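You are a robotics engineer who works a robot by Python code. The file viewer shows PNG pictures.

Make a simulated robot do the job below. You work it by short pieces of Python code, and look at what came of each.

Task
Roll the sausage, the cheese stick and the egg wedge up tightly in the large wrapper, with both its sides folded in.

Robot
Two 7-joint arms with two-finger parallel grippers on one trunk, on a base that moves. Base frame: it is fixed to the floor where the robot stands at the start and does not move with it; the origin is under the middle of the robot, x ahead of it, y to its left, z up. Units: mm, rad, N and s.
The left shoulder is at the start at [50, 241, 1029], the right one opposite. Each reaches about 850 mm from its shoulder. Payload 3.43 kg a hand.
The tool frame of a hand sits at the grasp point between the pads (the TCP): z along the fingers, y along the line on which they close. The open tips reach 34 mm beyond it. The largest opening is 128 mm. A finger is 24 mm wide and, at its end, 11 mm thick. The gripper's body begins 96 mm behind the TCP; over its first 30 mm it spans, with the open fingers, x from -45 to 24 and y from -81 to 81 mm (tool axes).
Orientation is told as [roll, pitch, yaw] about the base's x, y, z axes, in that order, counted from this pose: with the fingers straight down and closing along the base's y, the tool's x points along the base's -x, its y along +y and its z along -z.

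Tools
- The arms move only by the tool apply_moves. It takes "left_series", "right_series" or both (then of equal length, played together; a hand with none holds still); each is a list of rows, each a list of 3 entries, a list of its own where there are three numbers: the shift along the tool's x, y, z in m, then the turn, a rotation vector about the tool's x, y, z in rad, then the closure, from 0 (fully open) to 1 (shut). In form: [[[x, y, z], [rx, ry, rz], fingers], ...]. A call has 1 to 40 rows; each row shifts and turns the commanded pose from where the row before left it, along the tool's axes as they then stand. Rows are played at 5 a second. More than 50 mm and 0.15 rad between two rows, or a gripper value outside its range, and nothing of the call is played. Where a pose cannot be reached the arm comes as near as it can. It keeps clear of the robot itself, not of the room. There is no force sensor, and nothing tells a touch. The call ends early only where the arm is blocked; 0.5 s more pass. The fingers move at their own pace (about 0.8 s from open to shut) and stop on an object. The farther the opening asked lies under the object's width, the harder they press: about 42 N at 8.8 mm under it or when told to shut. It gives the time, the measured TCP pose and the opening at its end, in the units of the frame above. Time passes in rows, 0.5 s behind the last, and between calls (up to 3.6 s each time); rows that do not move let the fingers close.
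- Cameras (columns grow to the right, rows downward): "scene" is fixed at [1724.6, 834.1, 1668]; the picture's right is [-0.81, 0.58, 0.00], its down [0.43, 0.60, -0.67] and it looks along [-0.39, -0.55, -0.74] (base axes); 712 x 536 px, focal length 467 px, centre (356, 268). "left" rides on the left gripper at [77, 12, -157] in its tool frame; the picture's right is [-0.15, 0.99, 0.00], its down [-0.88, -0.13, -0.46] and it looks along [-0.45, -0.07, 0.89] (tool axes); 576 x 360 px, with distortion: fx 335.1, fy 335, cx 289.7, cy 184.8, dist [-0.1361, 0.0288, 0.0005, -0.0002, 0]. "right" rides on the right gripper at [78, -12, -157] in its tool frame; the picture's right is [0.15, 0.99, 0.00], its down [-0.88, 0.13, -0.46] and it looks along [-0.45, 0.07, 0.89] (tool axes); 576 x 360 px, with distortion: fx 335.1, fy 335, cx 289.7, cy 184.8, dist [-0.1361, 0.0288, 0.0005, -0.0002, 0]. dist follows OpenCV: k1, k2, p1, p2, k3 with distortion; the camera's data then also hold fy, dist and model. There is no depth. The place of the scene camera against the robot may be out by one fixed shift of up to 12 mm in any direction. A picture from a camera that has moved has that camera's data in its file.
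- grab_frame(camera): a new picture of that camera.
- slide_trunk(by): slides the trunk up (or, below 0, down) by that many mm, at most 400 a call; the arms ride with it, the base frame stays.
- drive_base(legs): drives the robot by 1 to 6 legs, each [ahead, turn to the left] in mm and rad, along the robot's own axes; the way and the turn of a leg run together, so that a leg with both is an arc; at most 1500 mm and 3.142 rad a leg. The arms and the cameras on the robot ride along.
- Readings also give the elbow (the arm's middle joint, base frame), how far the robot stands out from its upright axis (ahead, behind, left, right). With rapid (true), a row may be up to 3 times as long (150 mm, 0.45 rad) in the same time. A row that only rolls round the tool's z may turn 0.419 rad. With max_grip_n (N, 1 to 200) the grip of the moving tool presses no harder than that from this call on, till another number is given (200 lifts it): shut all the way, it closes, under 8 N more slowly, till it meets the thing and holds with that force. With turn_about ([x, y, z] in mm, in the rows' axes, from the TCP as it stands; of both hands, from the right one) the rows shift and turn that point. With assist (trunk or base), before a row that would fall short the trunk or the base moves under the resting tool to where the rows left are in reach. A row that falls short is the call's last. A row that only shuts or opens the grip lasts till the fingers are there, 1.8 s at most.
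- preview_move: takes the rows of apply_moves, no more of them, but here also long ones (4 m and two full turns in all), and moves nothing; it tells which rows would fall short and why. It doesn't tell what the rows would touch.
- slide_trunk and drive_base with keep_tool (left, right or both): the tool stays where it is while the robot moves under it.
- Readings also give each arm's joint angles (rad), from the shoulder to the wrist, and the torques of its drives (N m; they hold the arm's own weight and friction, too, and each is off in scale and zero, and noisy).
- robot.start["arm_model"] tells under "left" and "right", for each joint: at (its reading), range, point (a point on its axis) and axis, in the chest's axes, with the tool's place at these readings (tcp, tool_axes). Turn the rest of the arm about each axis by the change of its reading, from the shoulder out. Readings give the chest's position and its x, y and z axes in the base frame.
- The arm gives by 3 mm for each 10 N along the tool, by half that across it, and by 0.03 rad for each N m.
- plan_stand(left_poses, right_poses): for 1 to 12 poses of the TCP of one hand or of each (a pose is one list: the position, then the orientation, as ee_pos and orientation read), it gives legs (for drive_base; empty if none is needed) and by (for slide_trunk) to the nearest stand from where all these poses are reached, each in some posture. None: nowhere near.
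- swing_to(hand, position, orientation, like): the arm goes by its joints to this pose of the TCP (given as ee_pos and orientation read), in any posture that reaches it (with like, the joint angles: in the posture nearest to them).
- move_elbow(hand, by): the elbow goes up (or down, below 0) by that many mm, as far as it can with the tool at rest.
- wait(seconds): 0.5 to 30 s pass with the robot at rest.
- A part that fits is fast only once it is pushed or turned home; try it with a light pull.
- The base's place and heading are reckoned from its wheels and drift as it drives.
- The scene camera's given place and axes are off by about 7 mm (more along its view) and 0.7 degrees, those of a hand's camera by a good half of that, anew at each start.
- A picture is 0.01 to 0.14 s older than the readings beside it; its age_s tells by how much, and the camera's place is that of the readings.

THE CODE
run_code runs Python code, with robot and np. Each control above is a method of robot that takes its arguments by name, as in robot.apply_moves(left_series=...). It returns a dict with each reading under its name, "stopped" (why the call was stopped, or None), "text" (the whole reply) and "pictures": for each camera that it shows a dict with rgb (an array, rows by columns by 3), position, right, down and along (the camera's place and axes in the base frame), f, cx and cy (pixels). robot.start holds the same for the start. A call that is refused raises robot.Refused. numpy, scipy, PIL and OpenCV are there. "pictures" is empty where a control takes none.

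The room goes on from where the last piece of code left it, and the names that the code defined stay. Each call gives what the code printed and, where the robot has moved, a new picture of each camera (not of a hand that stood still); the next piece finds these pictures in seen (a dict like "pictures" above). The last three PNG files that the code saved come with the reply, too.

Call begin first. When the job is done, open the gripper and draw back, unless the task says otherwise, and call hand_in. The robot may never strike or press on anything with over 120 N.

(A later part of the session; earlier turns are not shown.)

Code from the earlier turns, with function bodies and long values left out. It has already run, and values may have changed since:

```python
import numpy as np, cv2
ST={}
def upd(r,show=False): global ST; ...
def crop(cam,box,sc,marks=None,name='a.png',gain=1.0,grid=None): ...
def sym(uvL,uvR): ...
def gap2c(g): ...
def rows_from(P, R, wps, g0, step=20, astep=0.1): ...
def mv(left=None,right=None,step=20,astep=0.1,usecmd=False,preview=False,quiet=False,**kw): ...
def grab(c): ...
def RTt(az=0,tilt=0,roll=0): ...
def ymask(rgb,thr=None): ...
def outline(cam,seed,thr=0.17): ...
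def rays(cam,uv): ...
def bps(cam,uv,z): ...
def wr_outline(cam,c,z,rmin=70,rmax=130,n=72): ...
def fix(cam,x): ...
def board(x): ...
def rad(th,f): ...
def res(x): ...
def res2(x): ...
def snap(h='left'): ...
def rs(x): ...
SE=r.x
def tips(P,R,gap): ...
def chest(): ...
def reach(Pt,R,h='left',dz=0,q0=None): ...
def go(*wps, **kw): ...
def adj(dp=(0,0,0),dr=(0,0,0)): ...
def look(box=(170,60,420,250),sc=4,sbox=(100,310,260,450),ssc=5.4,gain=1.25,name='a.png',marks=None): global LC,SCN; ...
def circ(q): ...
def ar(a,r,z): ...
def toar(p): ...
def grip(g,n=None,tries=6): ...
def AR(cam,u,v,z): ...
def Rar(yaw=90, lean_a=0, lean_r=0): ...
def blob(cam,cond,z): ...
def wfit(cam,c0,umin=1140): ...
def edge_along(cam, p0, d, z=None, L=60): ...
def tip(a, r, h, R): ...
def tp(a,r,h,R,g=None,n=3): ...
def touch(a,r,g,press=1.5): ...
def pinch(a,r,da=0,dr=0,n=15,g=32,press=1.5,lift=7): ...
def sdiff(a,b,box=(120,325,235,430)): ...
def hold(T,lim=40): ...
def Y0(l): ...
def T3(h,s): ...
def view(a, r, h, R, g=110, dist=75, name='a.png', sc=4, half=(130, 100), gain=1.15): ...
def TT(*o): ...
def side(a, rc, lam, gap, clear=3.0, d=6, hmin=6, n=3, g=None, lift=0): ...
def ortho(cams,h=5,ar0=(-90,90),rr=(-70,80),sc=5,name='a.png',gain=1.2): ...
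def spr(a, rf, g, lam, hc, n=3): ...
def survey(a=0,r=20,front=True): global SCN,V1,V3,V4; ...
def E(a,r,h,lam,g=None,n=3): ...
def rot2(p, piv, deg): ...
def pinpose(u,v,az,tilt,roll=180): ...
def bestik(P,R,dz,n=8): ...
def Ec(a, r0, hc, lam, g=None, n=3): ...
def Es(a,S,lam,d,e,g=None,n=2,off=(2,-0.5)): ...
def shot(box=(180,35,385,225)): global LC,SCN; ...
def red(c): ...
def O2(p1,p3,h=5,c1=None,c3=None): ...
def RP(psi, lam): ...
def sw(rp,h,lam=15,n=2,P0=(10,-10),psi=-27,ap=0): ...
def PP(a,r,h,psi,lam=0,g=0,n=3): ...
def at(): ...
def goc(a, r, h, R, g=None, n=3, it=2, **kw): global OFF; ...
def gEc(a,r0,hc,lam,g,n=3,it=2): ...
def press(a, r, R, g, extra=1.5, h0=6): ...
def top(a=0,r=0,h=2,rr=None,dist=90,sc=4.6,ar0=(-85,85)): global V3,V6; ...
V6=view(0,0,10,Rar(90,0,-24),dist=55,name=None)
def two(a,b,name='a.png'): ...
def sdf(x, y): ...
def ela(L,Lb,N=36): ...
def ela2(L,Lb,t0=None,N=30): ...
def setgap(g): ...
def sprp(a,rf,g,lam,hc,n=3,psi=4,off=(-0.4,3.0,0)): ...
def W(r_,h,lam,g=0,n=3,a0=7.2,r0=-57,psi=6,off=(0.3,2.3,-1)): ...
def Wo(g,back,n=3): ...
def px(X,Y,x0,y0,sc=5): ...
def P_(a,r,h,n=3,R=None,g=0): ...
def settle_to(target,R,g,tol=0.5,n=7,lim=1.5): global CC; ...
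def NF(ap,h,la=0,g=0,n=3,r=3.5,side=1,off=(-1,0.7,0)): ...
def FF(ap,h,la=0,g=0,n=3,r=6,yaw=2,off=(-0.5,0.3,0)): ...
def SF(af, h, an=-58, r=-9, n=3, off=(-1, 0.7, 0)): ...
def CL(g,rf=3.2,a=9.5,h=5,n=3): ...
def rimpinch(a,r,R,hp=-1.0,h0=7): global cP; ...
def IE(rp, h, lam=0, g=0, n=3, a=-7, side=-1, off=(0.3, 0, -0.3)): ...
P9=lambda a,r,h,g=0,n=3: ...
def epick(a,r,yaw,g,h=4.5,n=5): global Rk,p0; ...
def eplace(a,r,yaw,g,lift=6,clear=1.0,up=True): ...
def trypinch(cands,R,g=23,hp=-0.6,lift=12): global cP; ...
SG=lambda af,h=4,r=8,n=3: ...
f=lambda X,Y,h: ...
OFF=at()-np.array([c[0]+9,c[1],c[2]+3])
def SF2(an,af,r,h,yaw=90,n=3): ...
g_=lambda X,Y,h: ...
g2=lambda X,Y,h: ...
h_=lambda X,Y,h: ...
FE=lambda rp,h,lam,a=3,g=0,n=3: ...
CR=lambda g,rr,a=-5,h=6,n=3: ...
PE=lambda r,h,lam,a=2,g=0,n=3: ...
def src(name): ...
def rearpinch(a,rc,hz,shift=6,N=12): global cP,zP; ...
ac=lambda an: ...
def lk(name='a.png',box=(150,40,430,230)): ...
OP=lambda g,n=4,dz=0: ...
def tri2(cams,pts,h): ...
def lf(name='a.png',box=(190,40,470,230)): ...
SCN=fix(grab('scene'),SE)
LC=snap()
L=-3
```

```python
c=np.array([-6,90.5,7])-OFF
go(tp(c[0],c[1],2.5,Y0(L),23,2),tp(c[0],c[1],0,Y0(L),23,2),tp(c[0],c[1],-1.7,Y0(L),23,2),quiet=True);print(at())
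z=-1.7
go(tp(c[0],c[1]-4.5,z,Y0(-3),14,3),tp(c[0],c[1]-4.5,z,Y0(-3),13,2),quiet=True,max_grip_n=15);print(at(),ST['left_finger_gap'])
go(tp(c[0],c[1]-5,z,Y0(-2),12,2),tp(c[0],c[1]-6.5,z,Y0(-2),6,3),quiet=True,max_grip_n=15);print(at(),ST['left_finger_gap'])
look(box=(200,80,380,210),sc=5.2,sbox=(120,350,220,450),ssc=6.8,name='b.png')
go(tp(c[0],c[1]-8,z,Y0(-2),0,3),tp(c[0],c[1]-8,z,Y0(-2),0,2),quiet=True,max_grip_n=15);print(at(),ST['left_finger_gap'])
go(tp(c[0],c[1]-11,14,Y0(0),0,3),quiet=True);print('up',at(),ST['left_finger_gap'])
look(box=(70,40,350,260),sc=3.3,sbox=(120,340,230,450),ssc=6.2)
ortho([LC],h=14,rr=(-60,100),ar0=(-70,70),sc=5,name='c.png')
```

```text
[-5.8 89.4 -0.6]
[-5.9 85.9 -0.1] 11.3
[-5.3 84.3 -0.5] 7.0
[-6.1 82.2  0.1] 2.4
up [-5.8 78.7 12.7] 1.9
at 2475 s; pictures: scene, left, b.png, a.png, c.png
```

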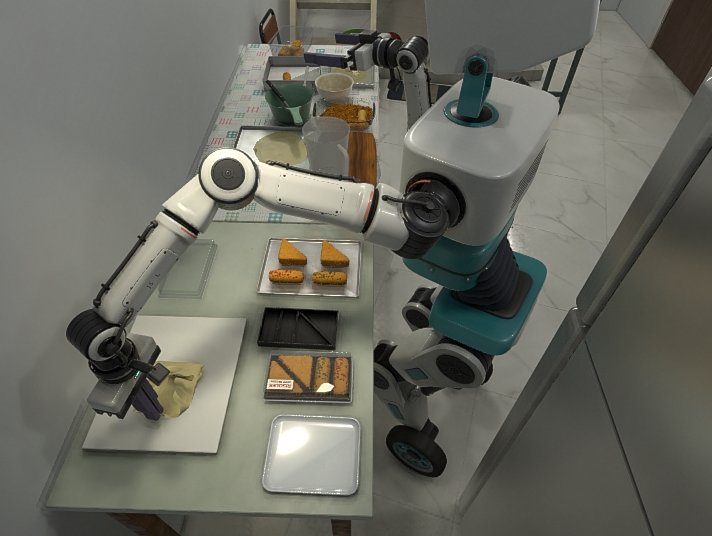

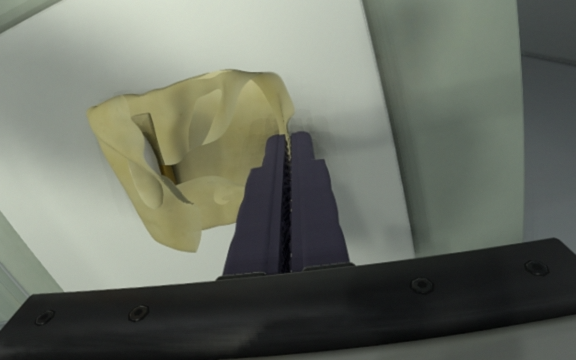

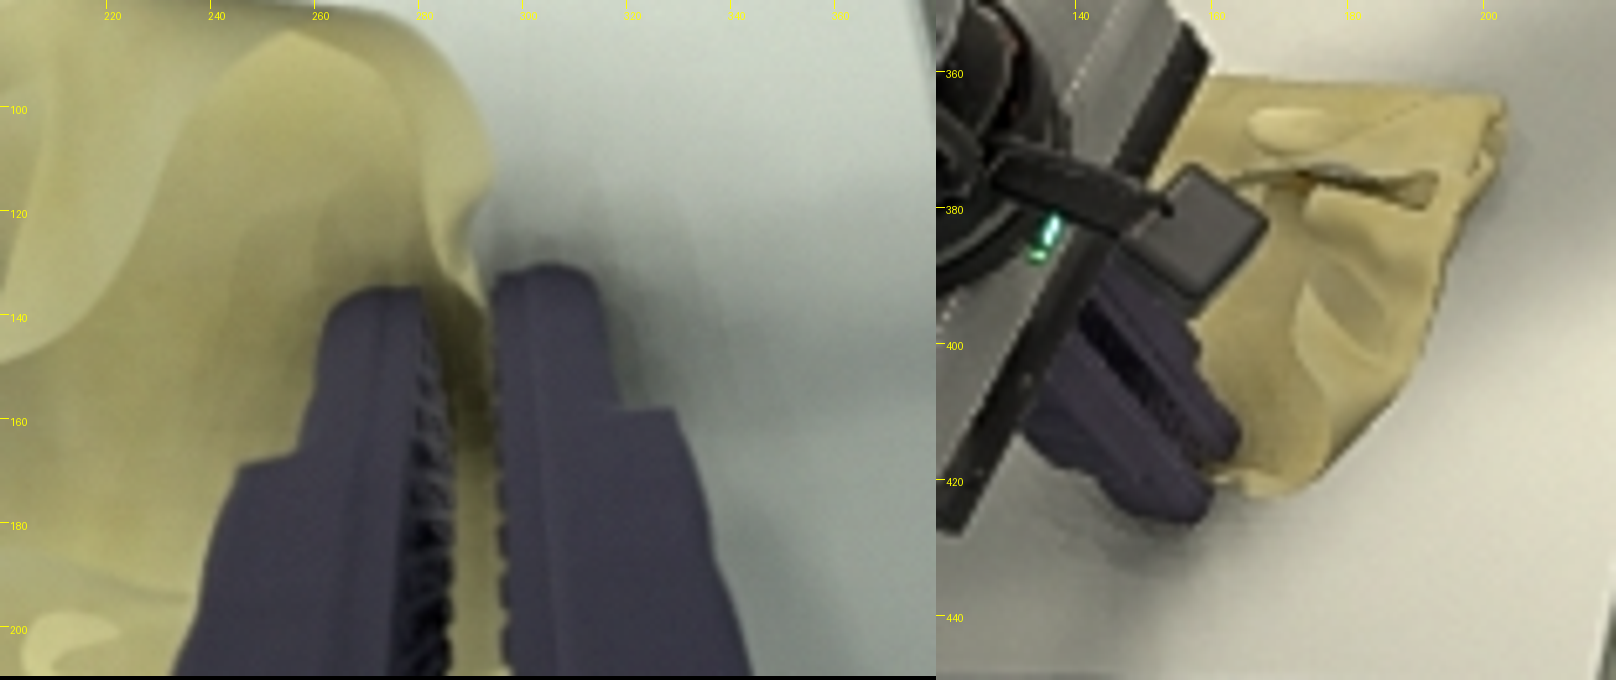

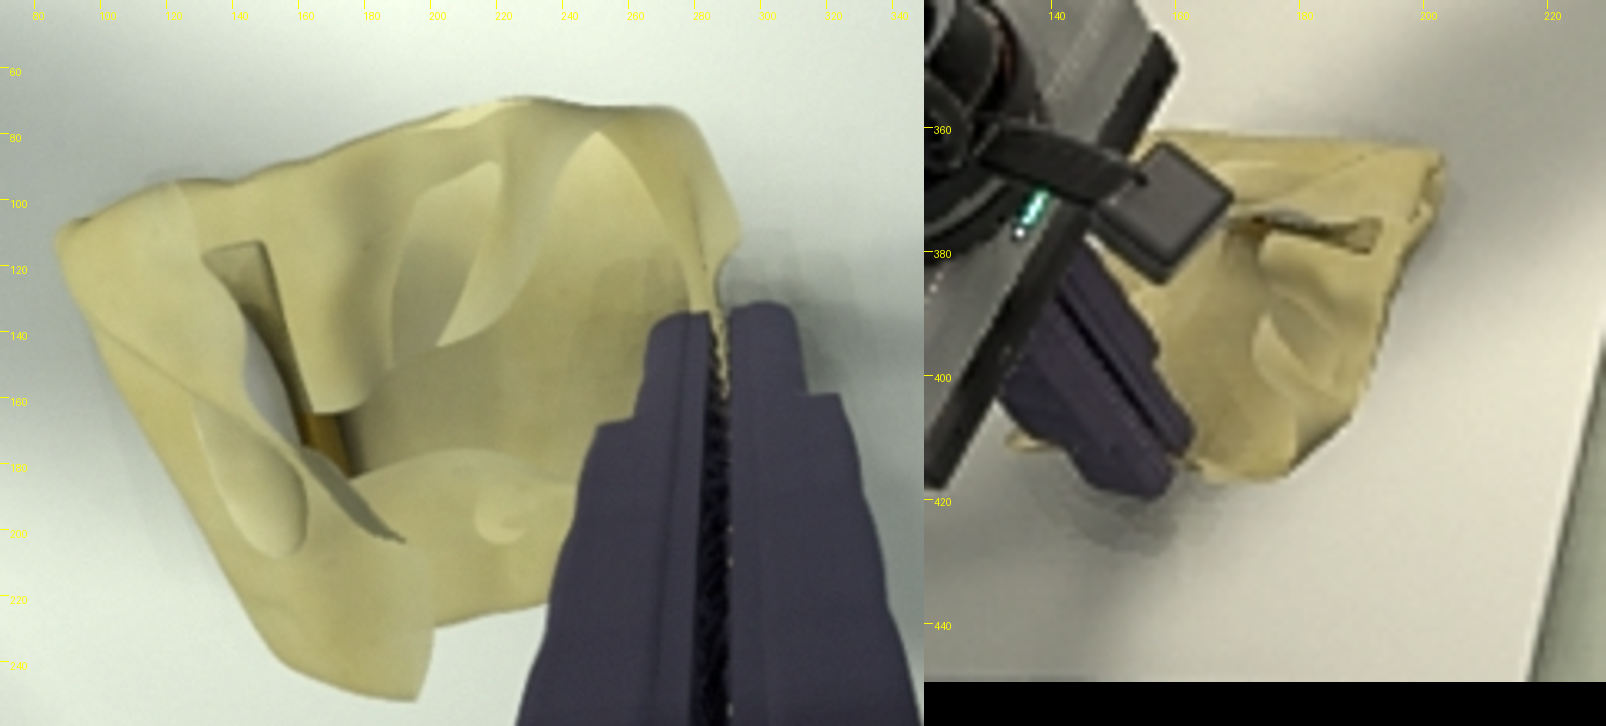

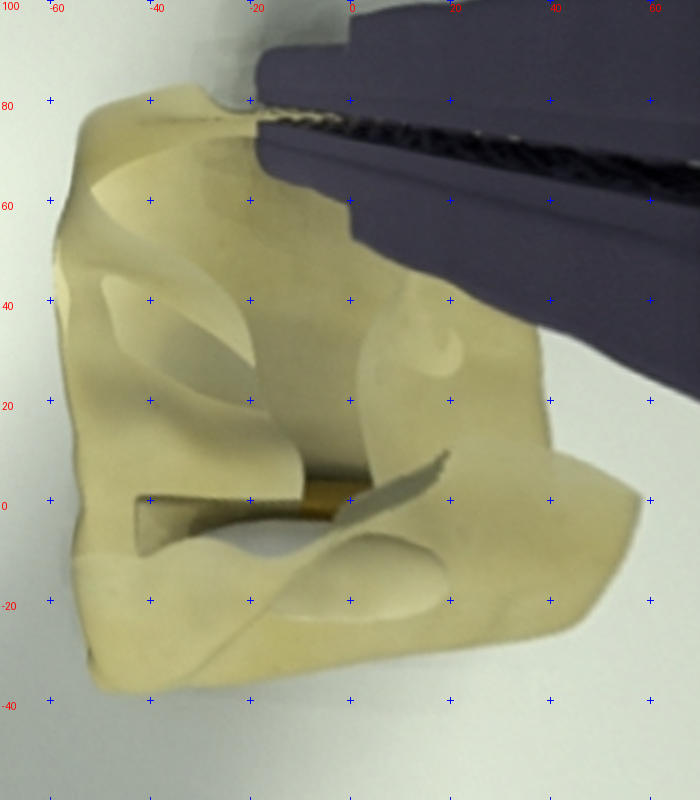

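```python
oP=(1.0,0.0,-0.3)
go(PE(68,34,0,-6,n=1),PE(54,53,4,-6,n=1),PE(36,66,8,-6,n=1),PE(16,72,12,-5,n=1),PE(-3,71,16,-5,n=1),PE(-21,64,20,-5,n=1),PE(-35,52,24,-5,n=1),PE(-43,40,28,-5,n=2),quiet=True,step=26);print(at(),ST['left_finger_gap'])
look(box=(190,40,470,230),sc=3.5,sbox=(130,315,240,425),ssc=6.2)
ortho([LC,SCN],h=12,rr=(-70,50),ar0=(-70,70),sc=5.5,name='c.png')
```

```text
[ -4.7 -43.5  38.6] 1.9
at 2478 s; pictures: scene, left, a.png, c.png
```

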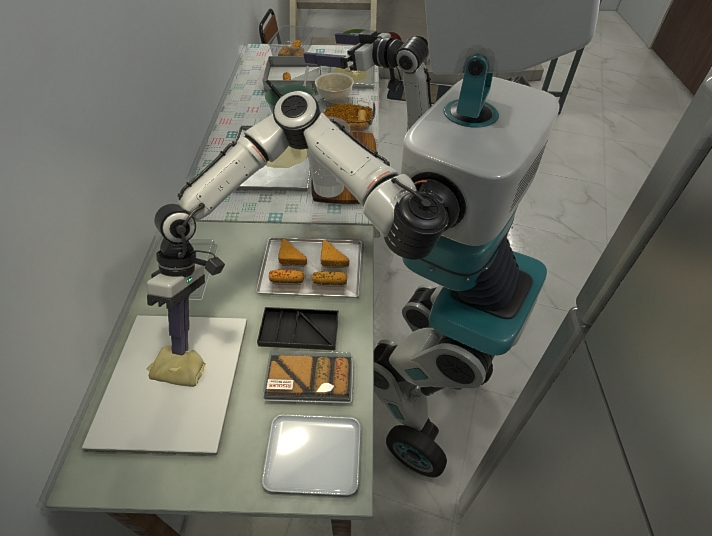

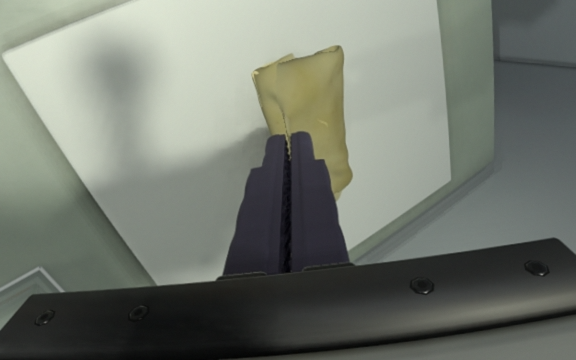

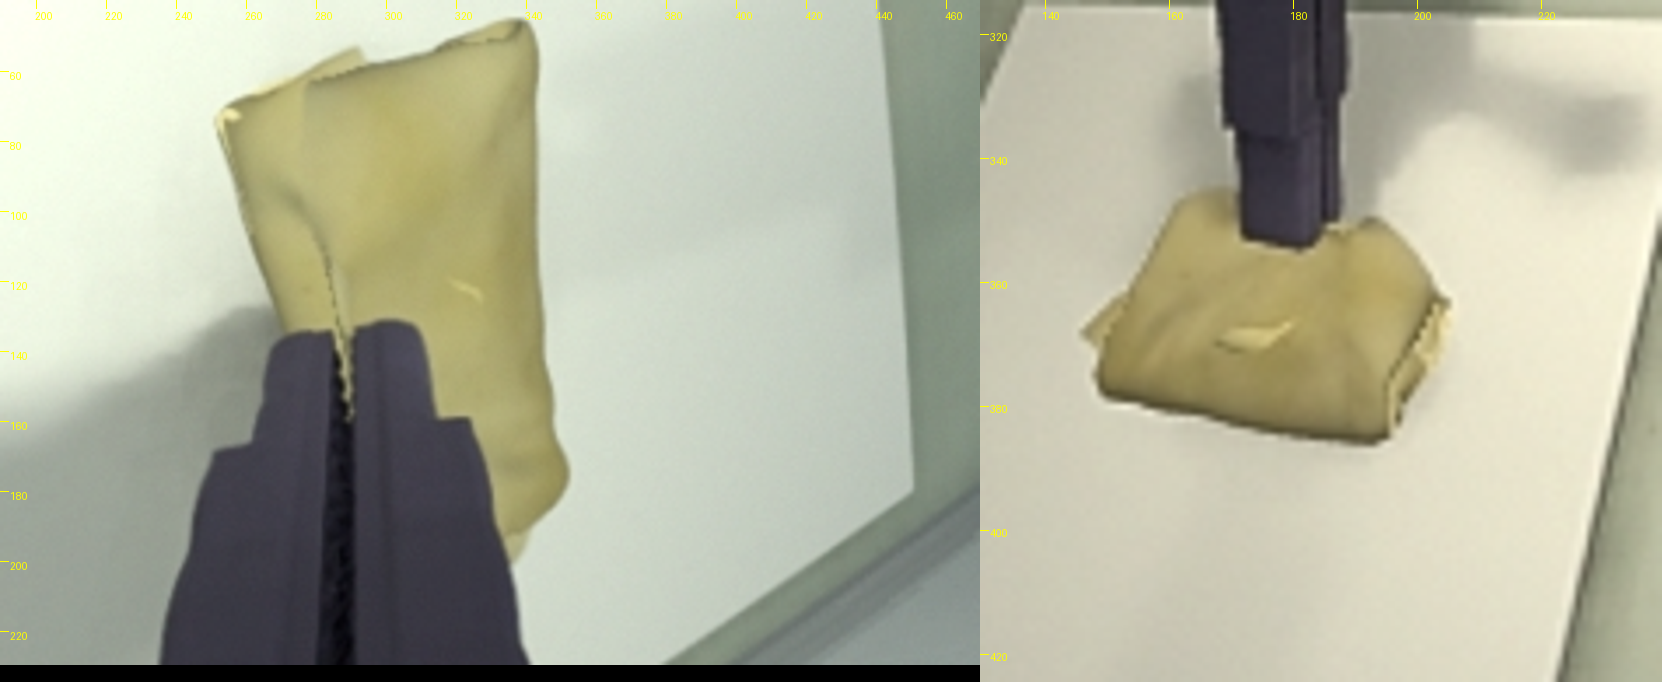

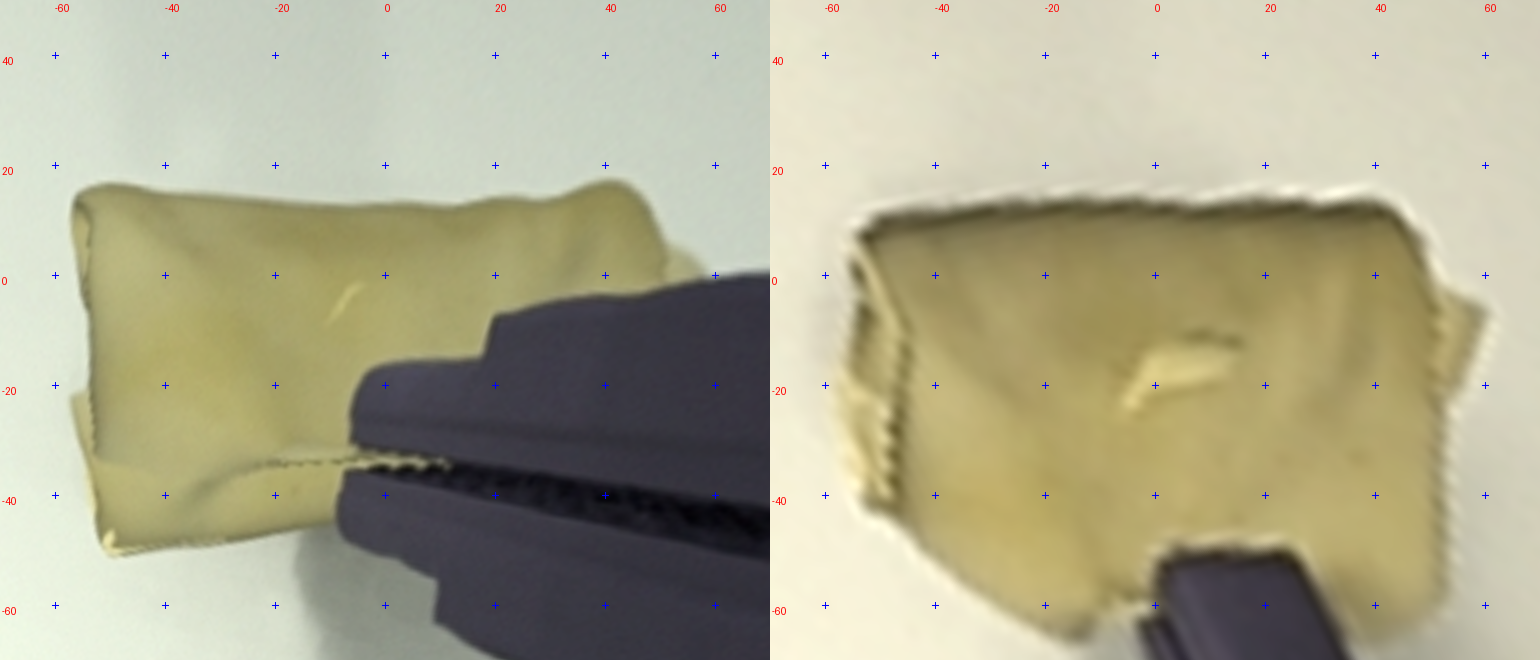

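```python
def lo(name='a.png',box=(190,30,470,230)): look(box=box,sc=3.5,sbox=(130,315,240,425),ssc=6.2,name=name)
go(PE(-52,29,28,-5),quiet=True);print(at(),ST['left_finger_gap'])
lo('b.png')
go(PE(-57,18,25,-5),quiet=True);print(at(),ST['left_finger_gap'])
lo()
ortho([LC,SCN],h=12,rr=(-70,50),ar0=(-70,70),sc=5.5,name='c.png')
```

```text
[ -4.6 -51.8  28.4] 1.9
[ -4.1 -57.3  19. ] 1.9
at 2480 s; pictures: scene, left, b.png, a.png, c.png
```

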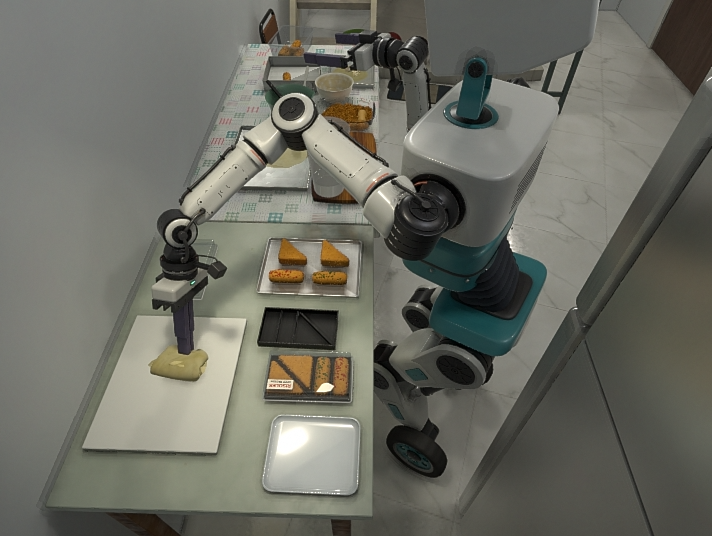

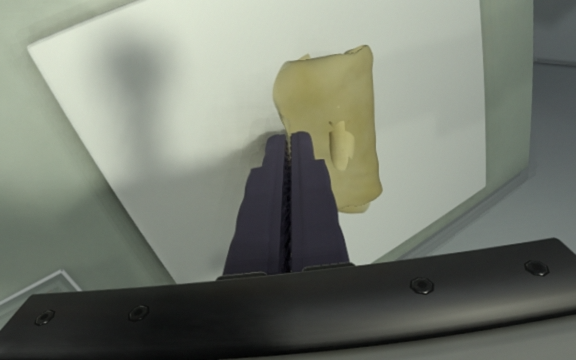

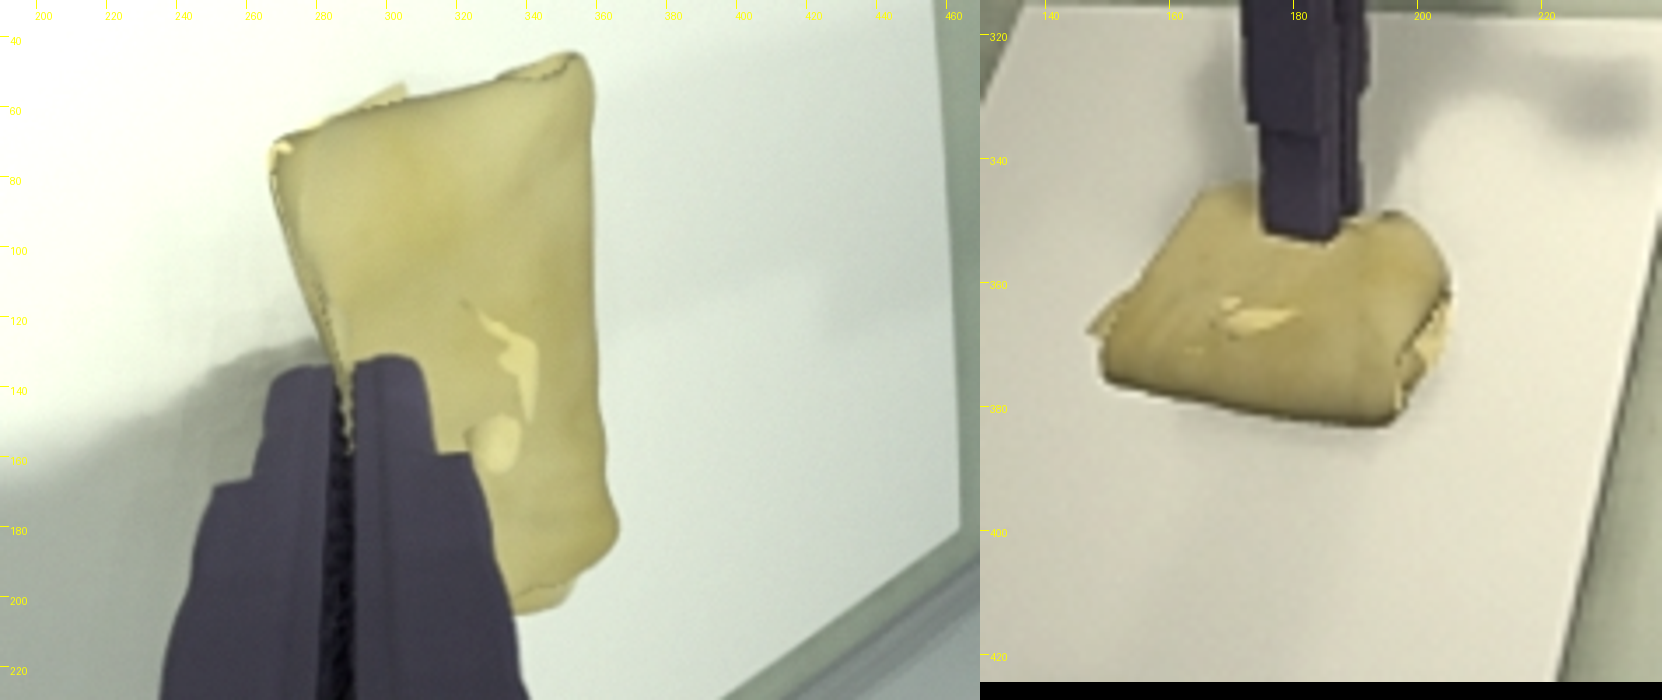

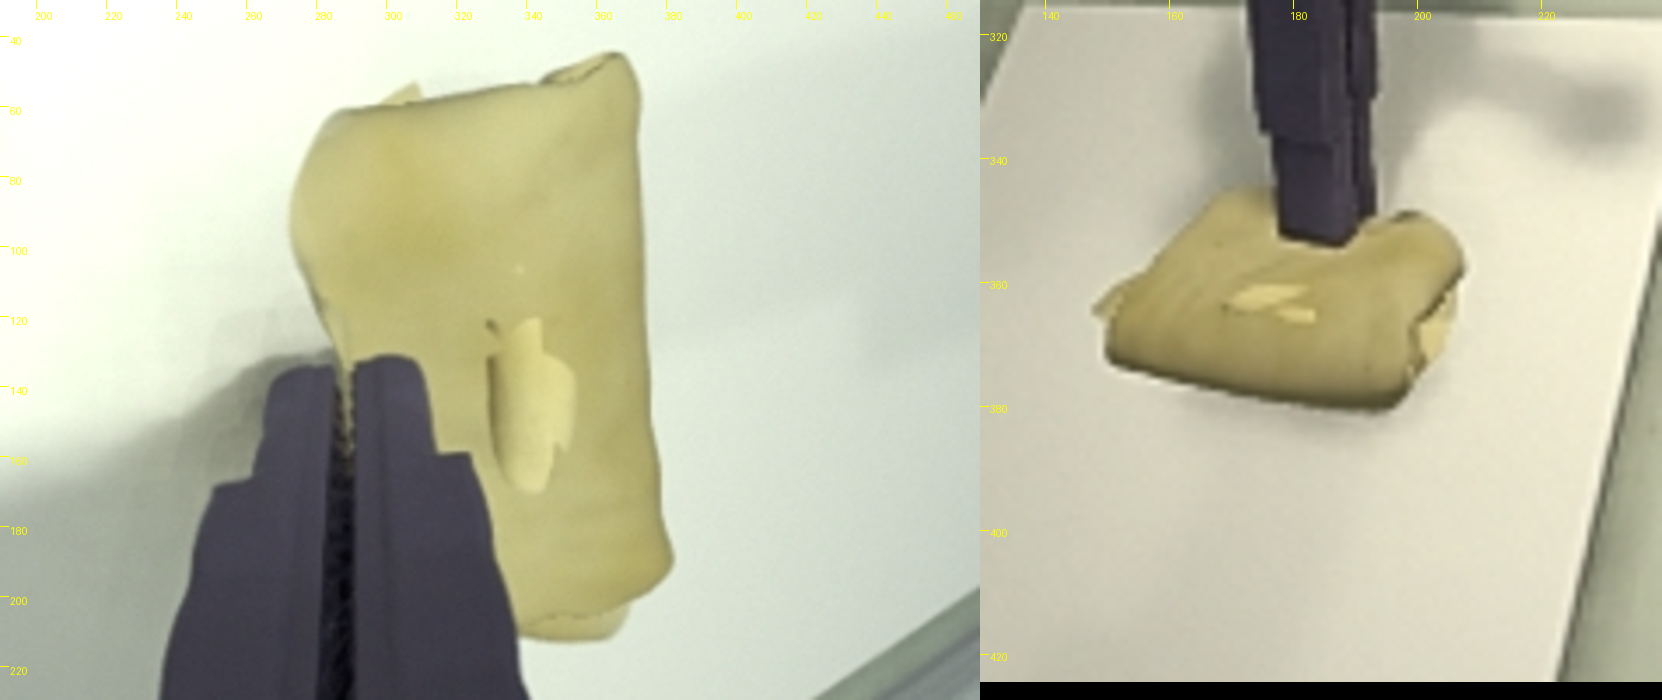

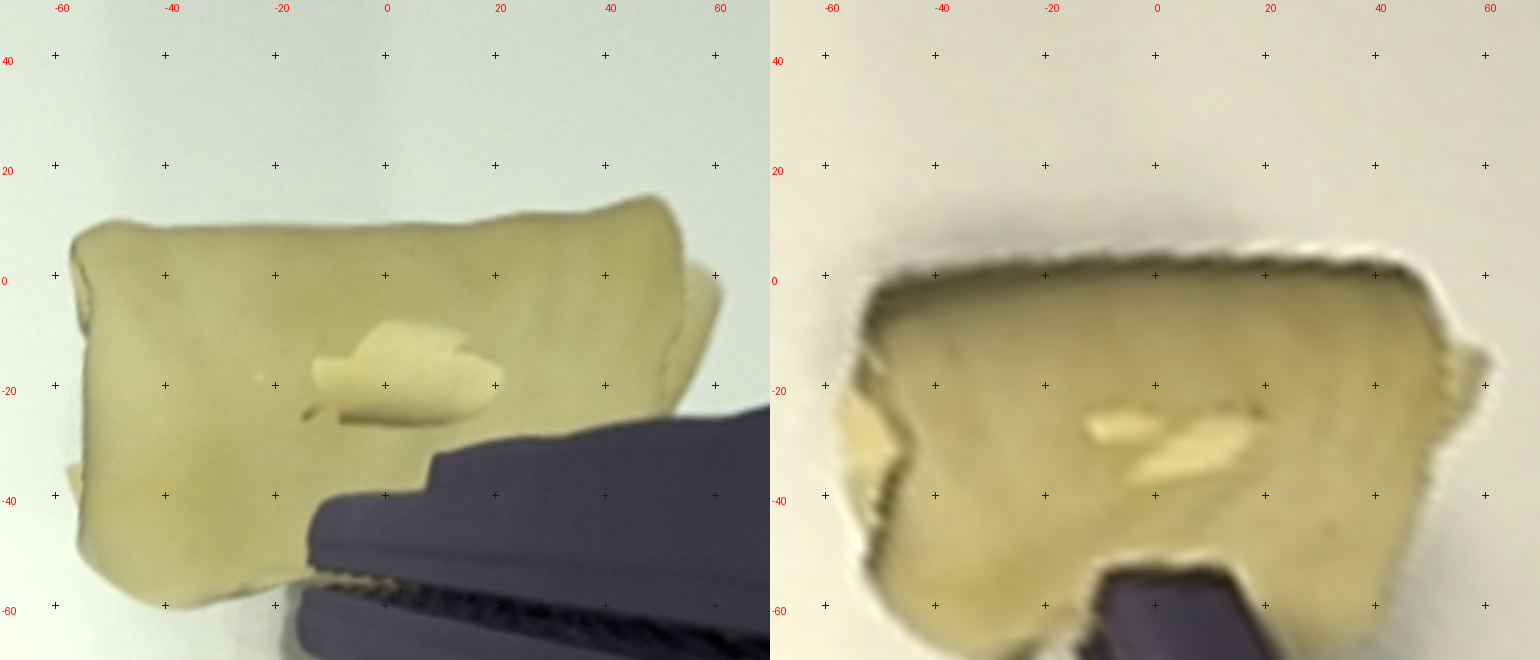

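```python
go(PE(-59,9,22,-5),quiet=True);print(at(),ST['left_finger_gap'])
lo('b.png')
go(PE(-53,6.5,20,-5),PE(-45,6.5,20,-5,n=4),quiet=True);print(at(),ST['left_finger_gap'])
lo()
ortho([LC,SCN],h=12,rr=(-70,50),ar0=(-70,70),sc=5.5,name='c.png')
```

```text
[ -3.7 -60.    8.8] 1.9
[ -3.7 -45.7   5.9] 1.9
at 2483 s; pictures: scene, left, b.png, a.png, c.png
```

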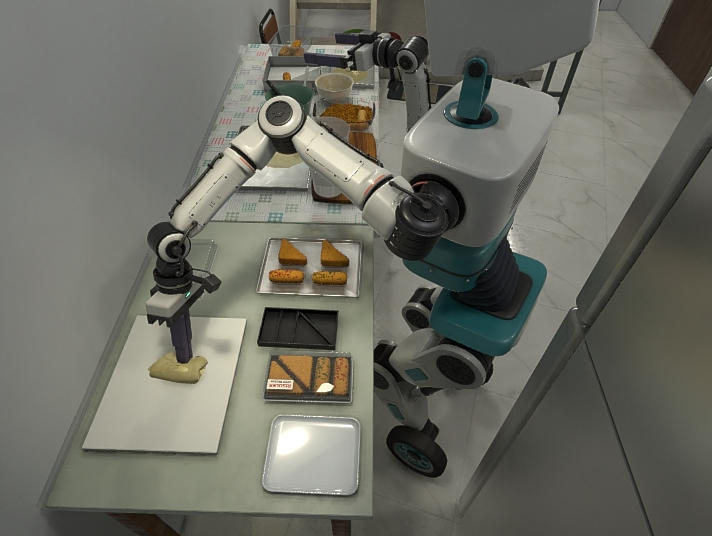

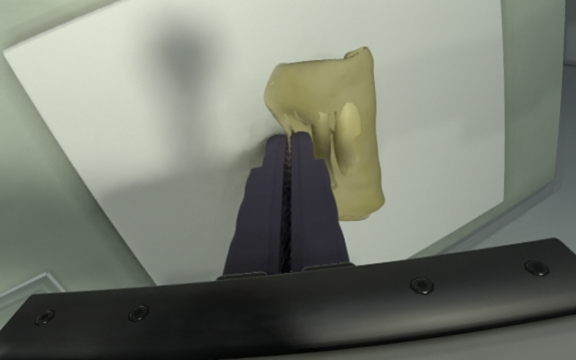

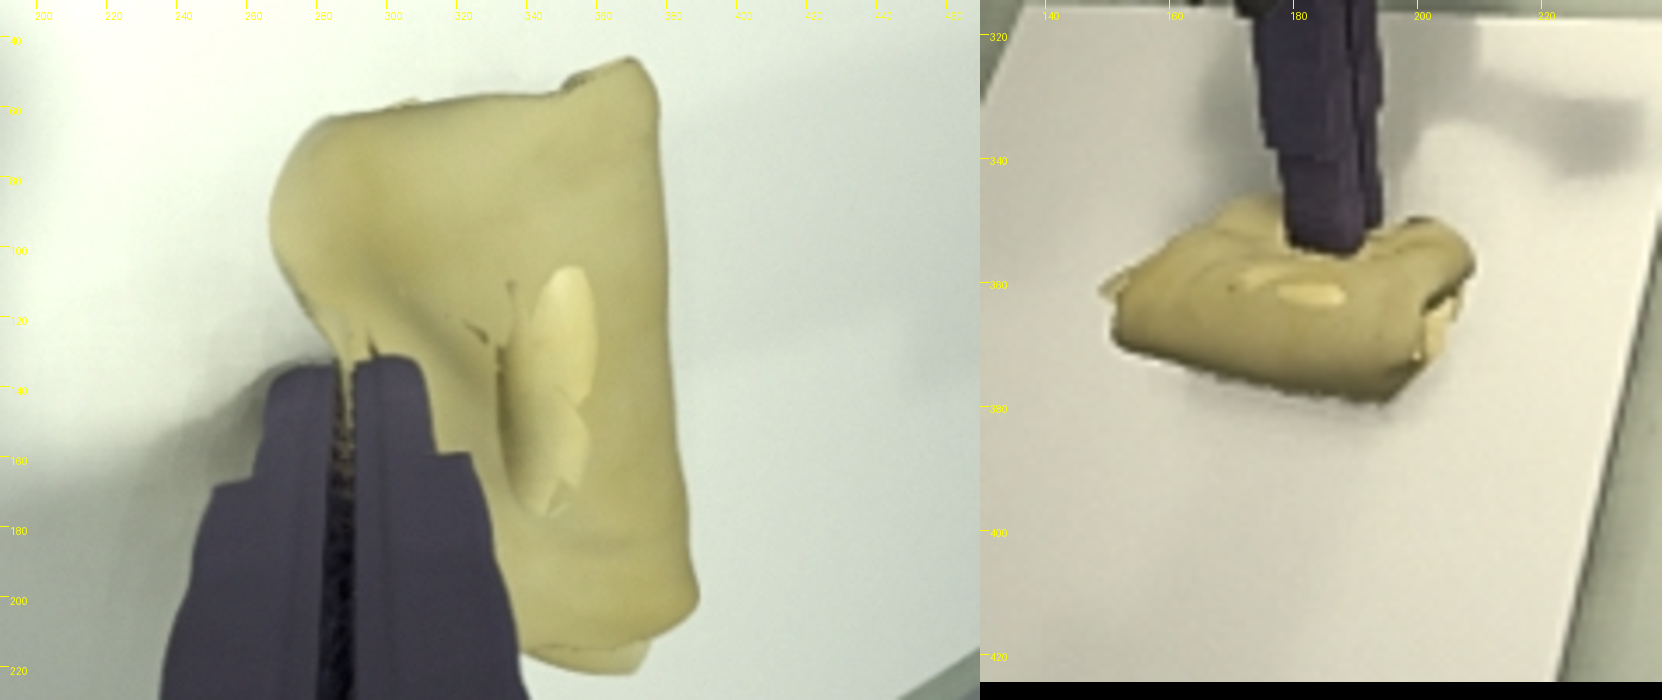

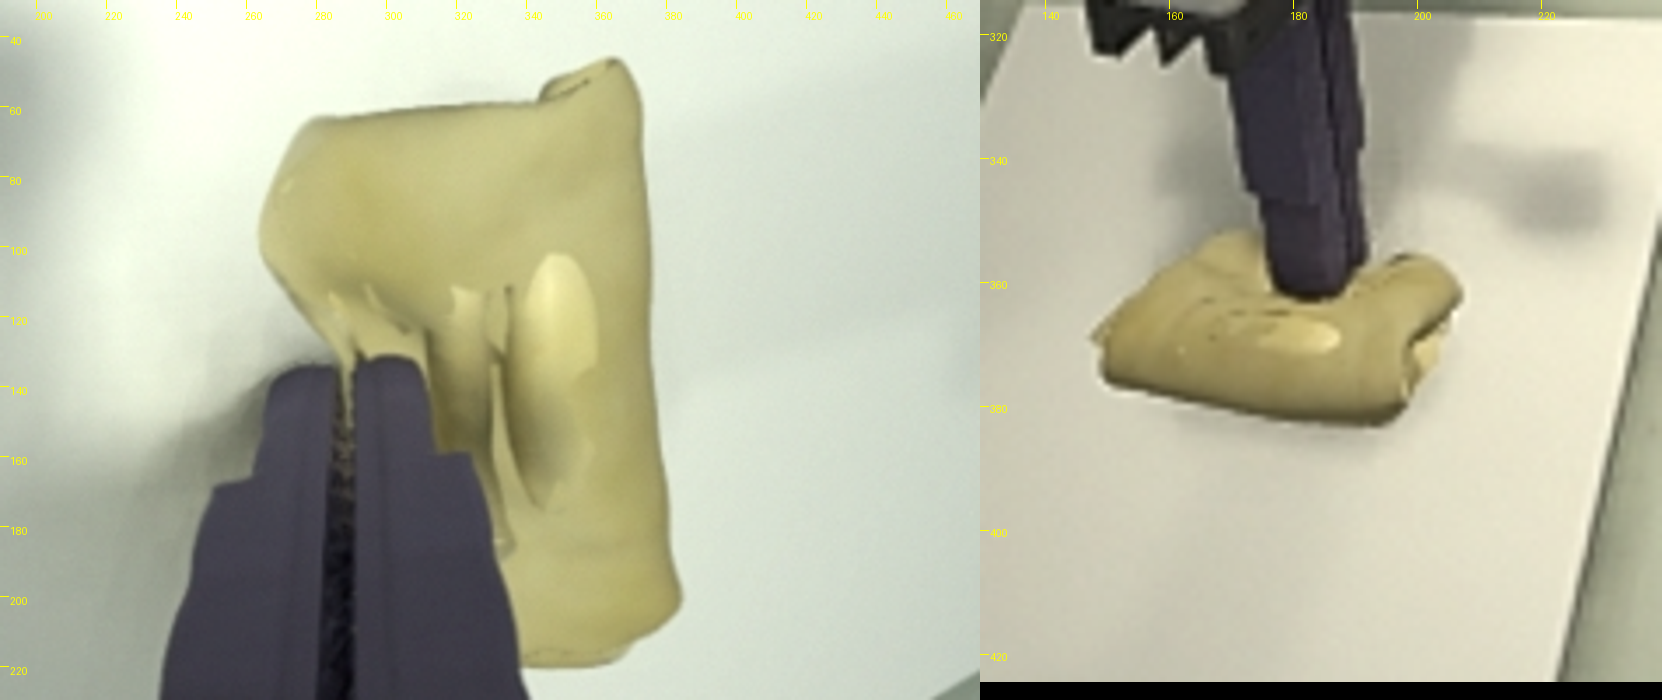

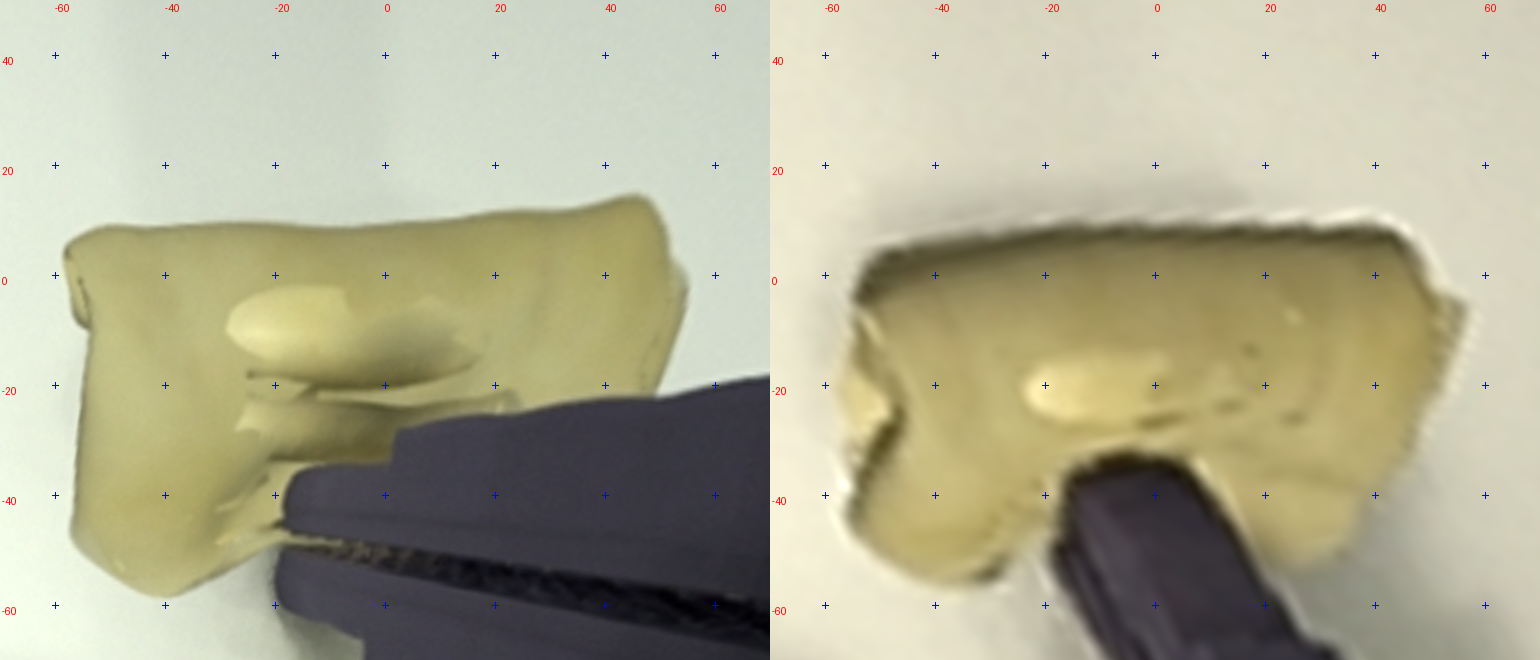

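```python
go(PE(-48,7.5,20,-5,g=7),PE(-48,7.5,20,-5,g=7),quiet=True);print(at(),ST['left_finger_gap'])
go(PE(-58,12,20,-5,g=8),PE(-72,26,15,-5,g=8),quiet=True)
upd(robot.wait(seconds=1))
lo('b.png',box=(230,30,510,230))
go(PE(-70,65,5,-5,g=20),tp(0,-30,95,Y0(0),110,4),quiet=True)
go(tp(0,-20,95,Rar(90,0,0),110,4),quiet=True,astep=0.14)
top(a=-3,r=-25,h=12,rr=(-80,40),sc=5.5,ar0=(-75,70))
V4=view(-3,-25,15,Rar(90,0,30),dist=70,name='c.png',sc=5,half=(110,80))
```

```text
[ -4.8 -47.8   7.9] 7.0
at 2496 s; pictures: scene, left, b.png, a.png, c.png
```

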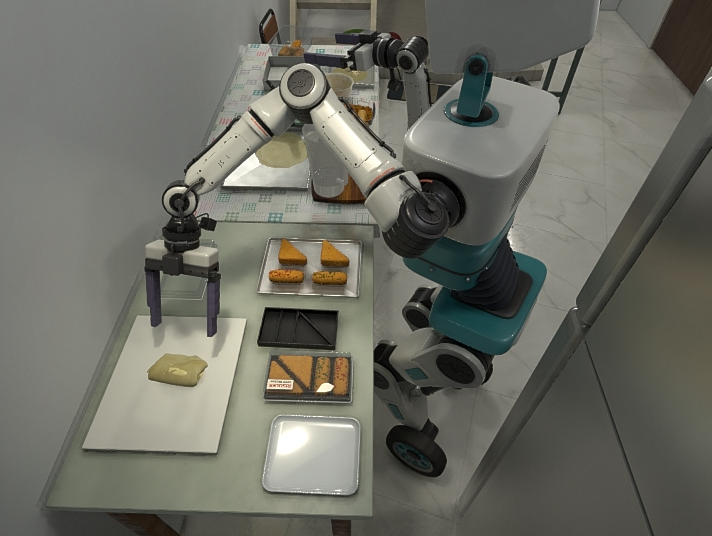

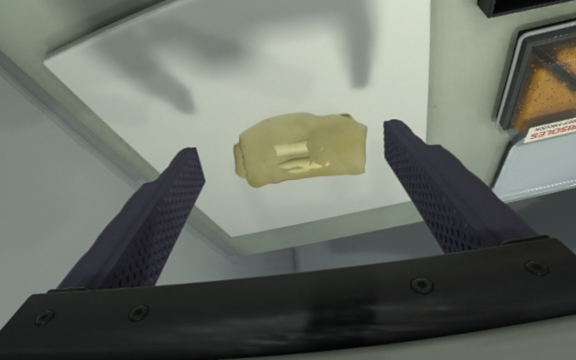

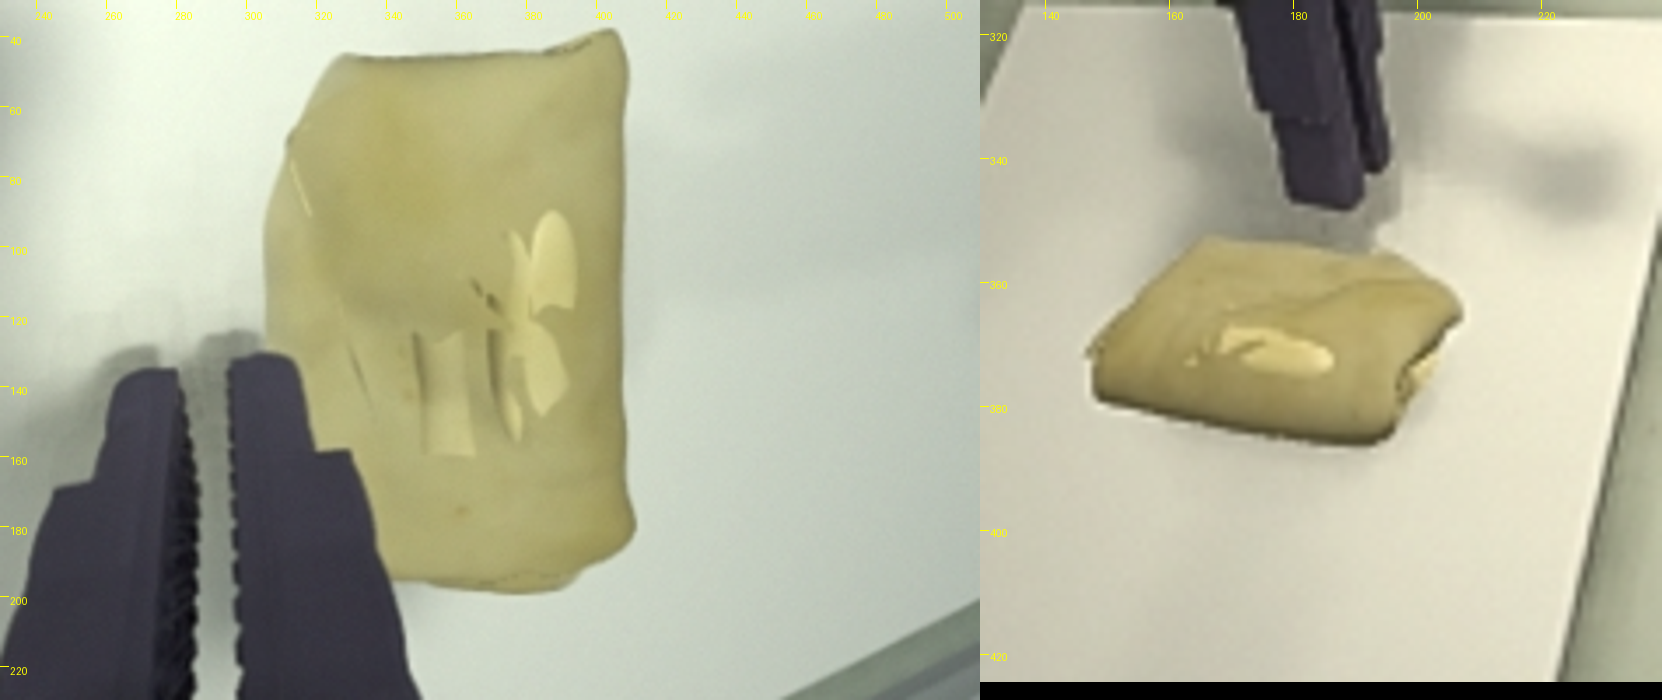

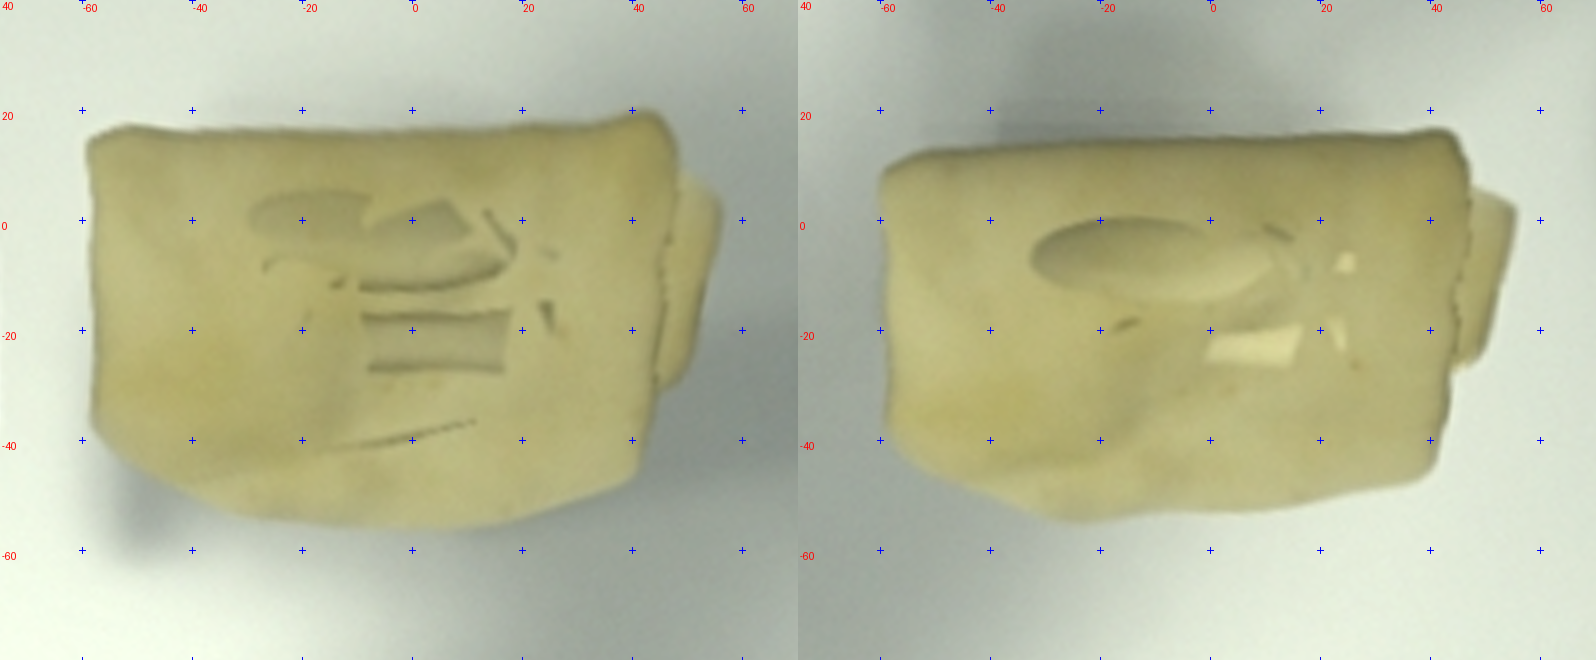

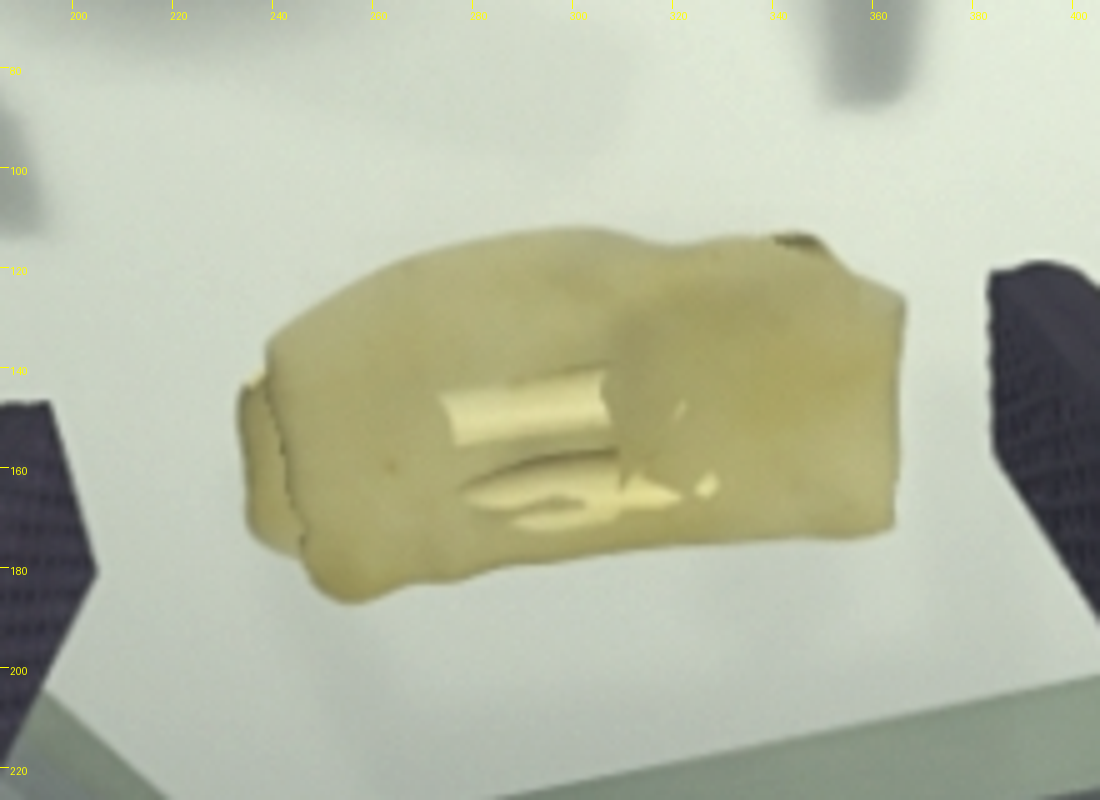

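```python
go(tp(0,-50,95,Rar(90,0,0),60,4),quiet=True);print(ST['left_elbow'])
go(tp(0,-70,95,Y0(0),30,4),quiet=True,astep=0.14)
L=-2
go(tp(-2,-67,40,Y0(L),24,4),quiet=True);setgap(23)
goc(-2,-66.5,20,Y0(L),23,n=3,it=1)
goc(-2,-66.5,9,Y0(L),23,n=4,it=2)
look(box=(190,40,450,230),sc=3.6,sbox=(140,315,240,415),ssc=6.8,name='b.png')
c=np.array([-2,-66.5,9])-OFF
for hh in (4,2.5,1.5,0.7):
    z=hh-OFF[2];go(tp(c[0],c[1],z,Y0(L),23,2),quiet=True);print(hh,at())
go(tp(c[0],c[1]-10,z,Y0(L),23,5),tp(c[0],c[1]-21,z,Y0(L),23,5),quiet=True);print(at())
look(box=(190,40,450,230),sc=3.6,sbox=(140,315,240,415),ssc=6.8)
```

```text
[1442.7, 203.1, 1284.5]
gap set 23.1
at [ -0.2 -66.8  20.8] off [ 3.2  0.2 -0.4] gap 23.1
at [ -1.5 -66.1   9.1] off [ 1.9  0.7 -0.6] gap 23.1
4 [ -1.9 -67.6   3.9]
2.5 [ -2.8 -66.5   1.3]
1.5 [ -2.8 -66.3   0.8]
0.7 [ -2.9 -66.4   0.8]
[ -1.1 -87.5   0.5]
at 2511 s; pictures: scene, left, b.png, a.png
```

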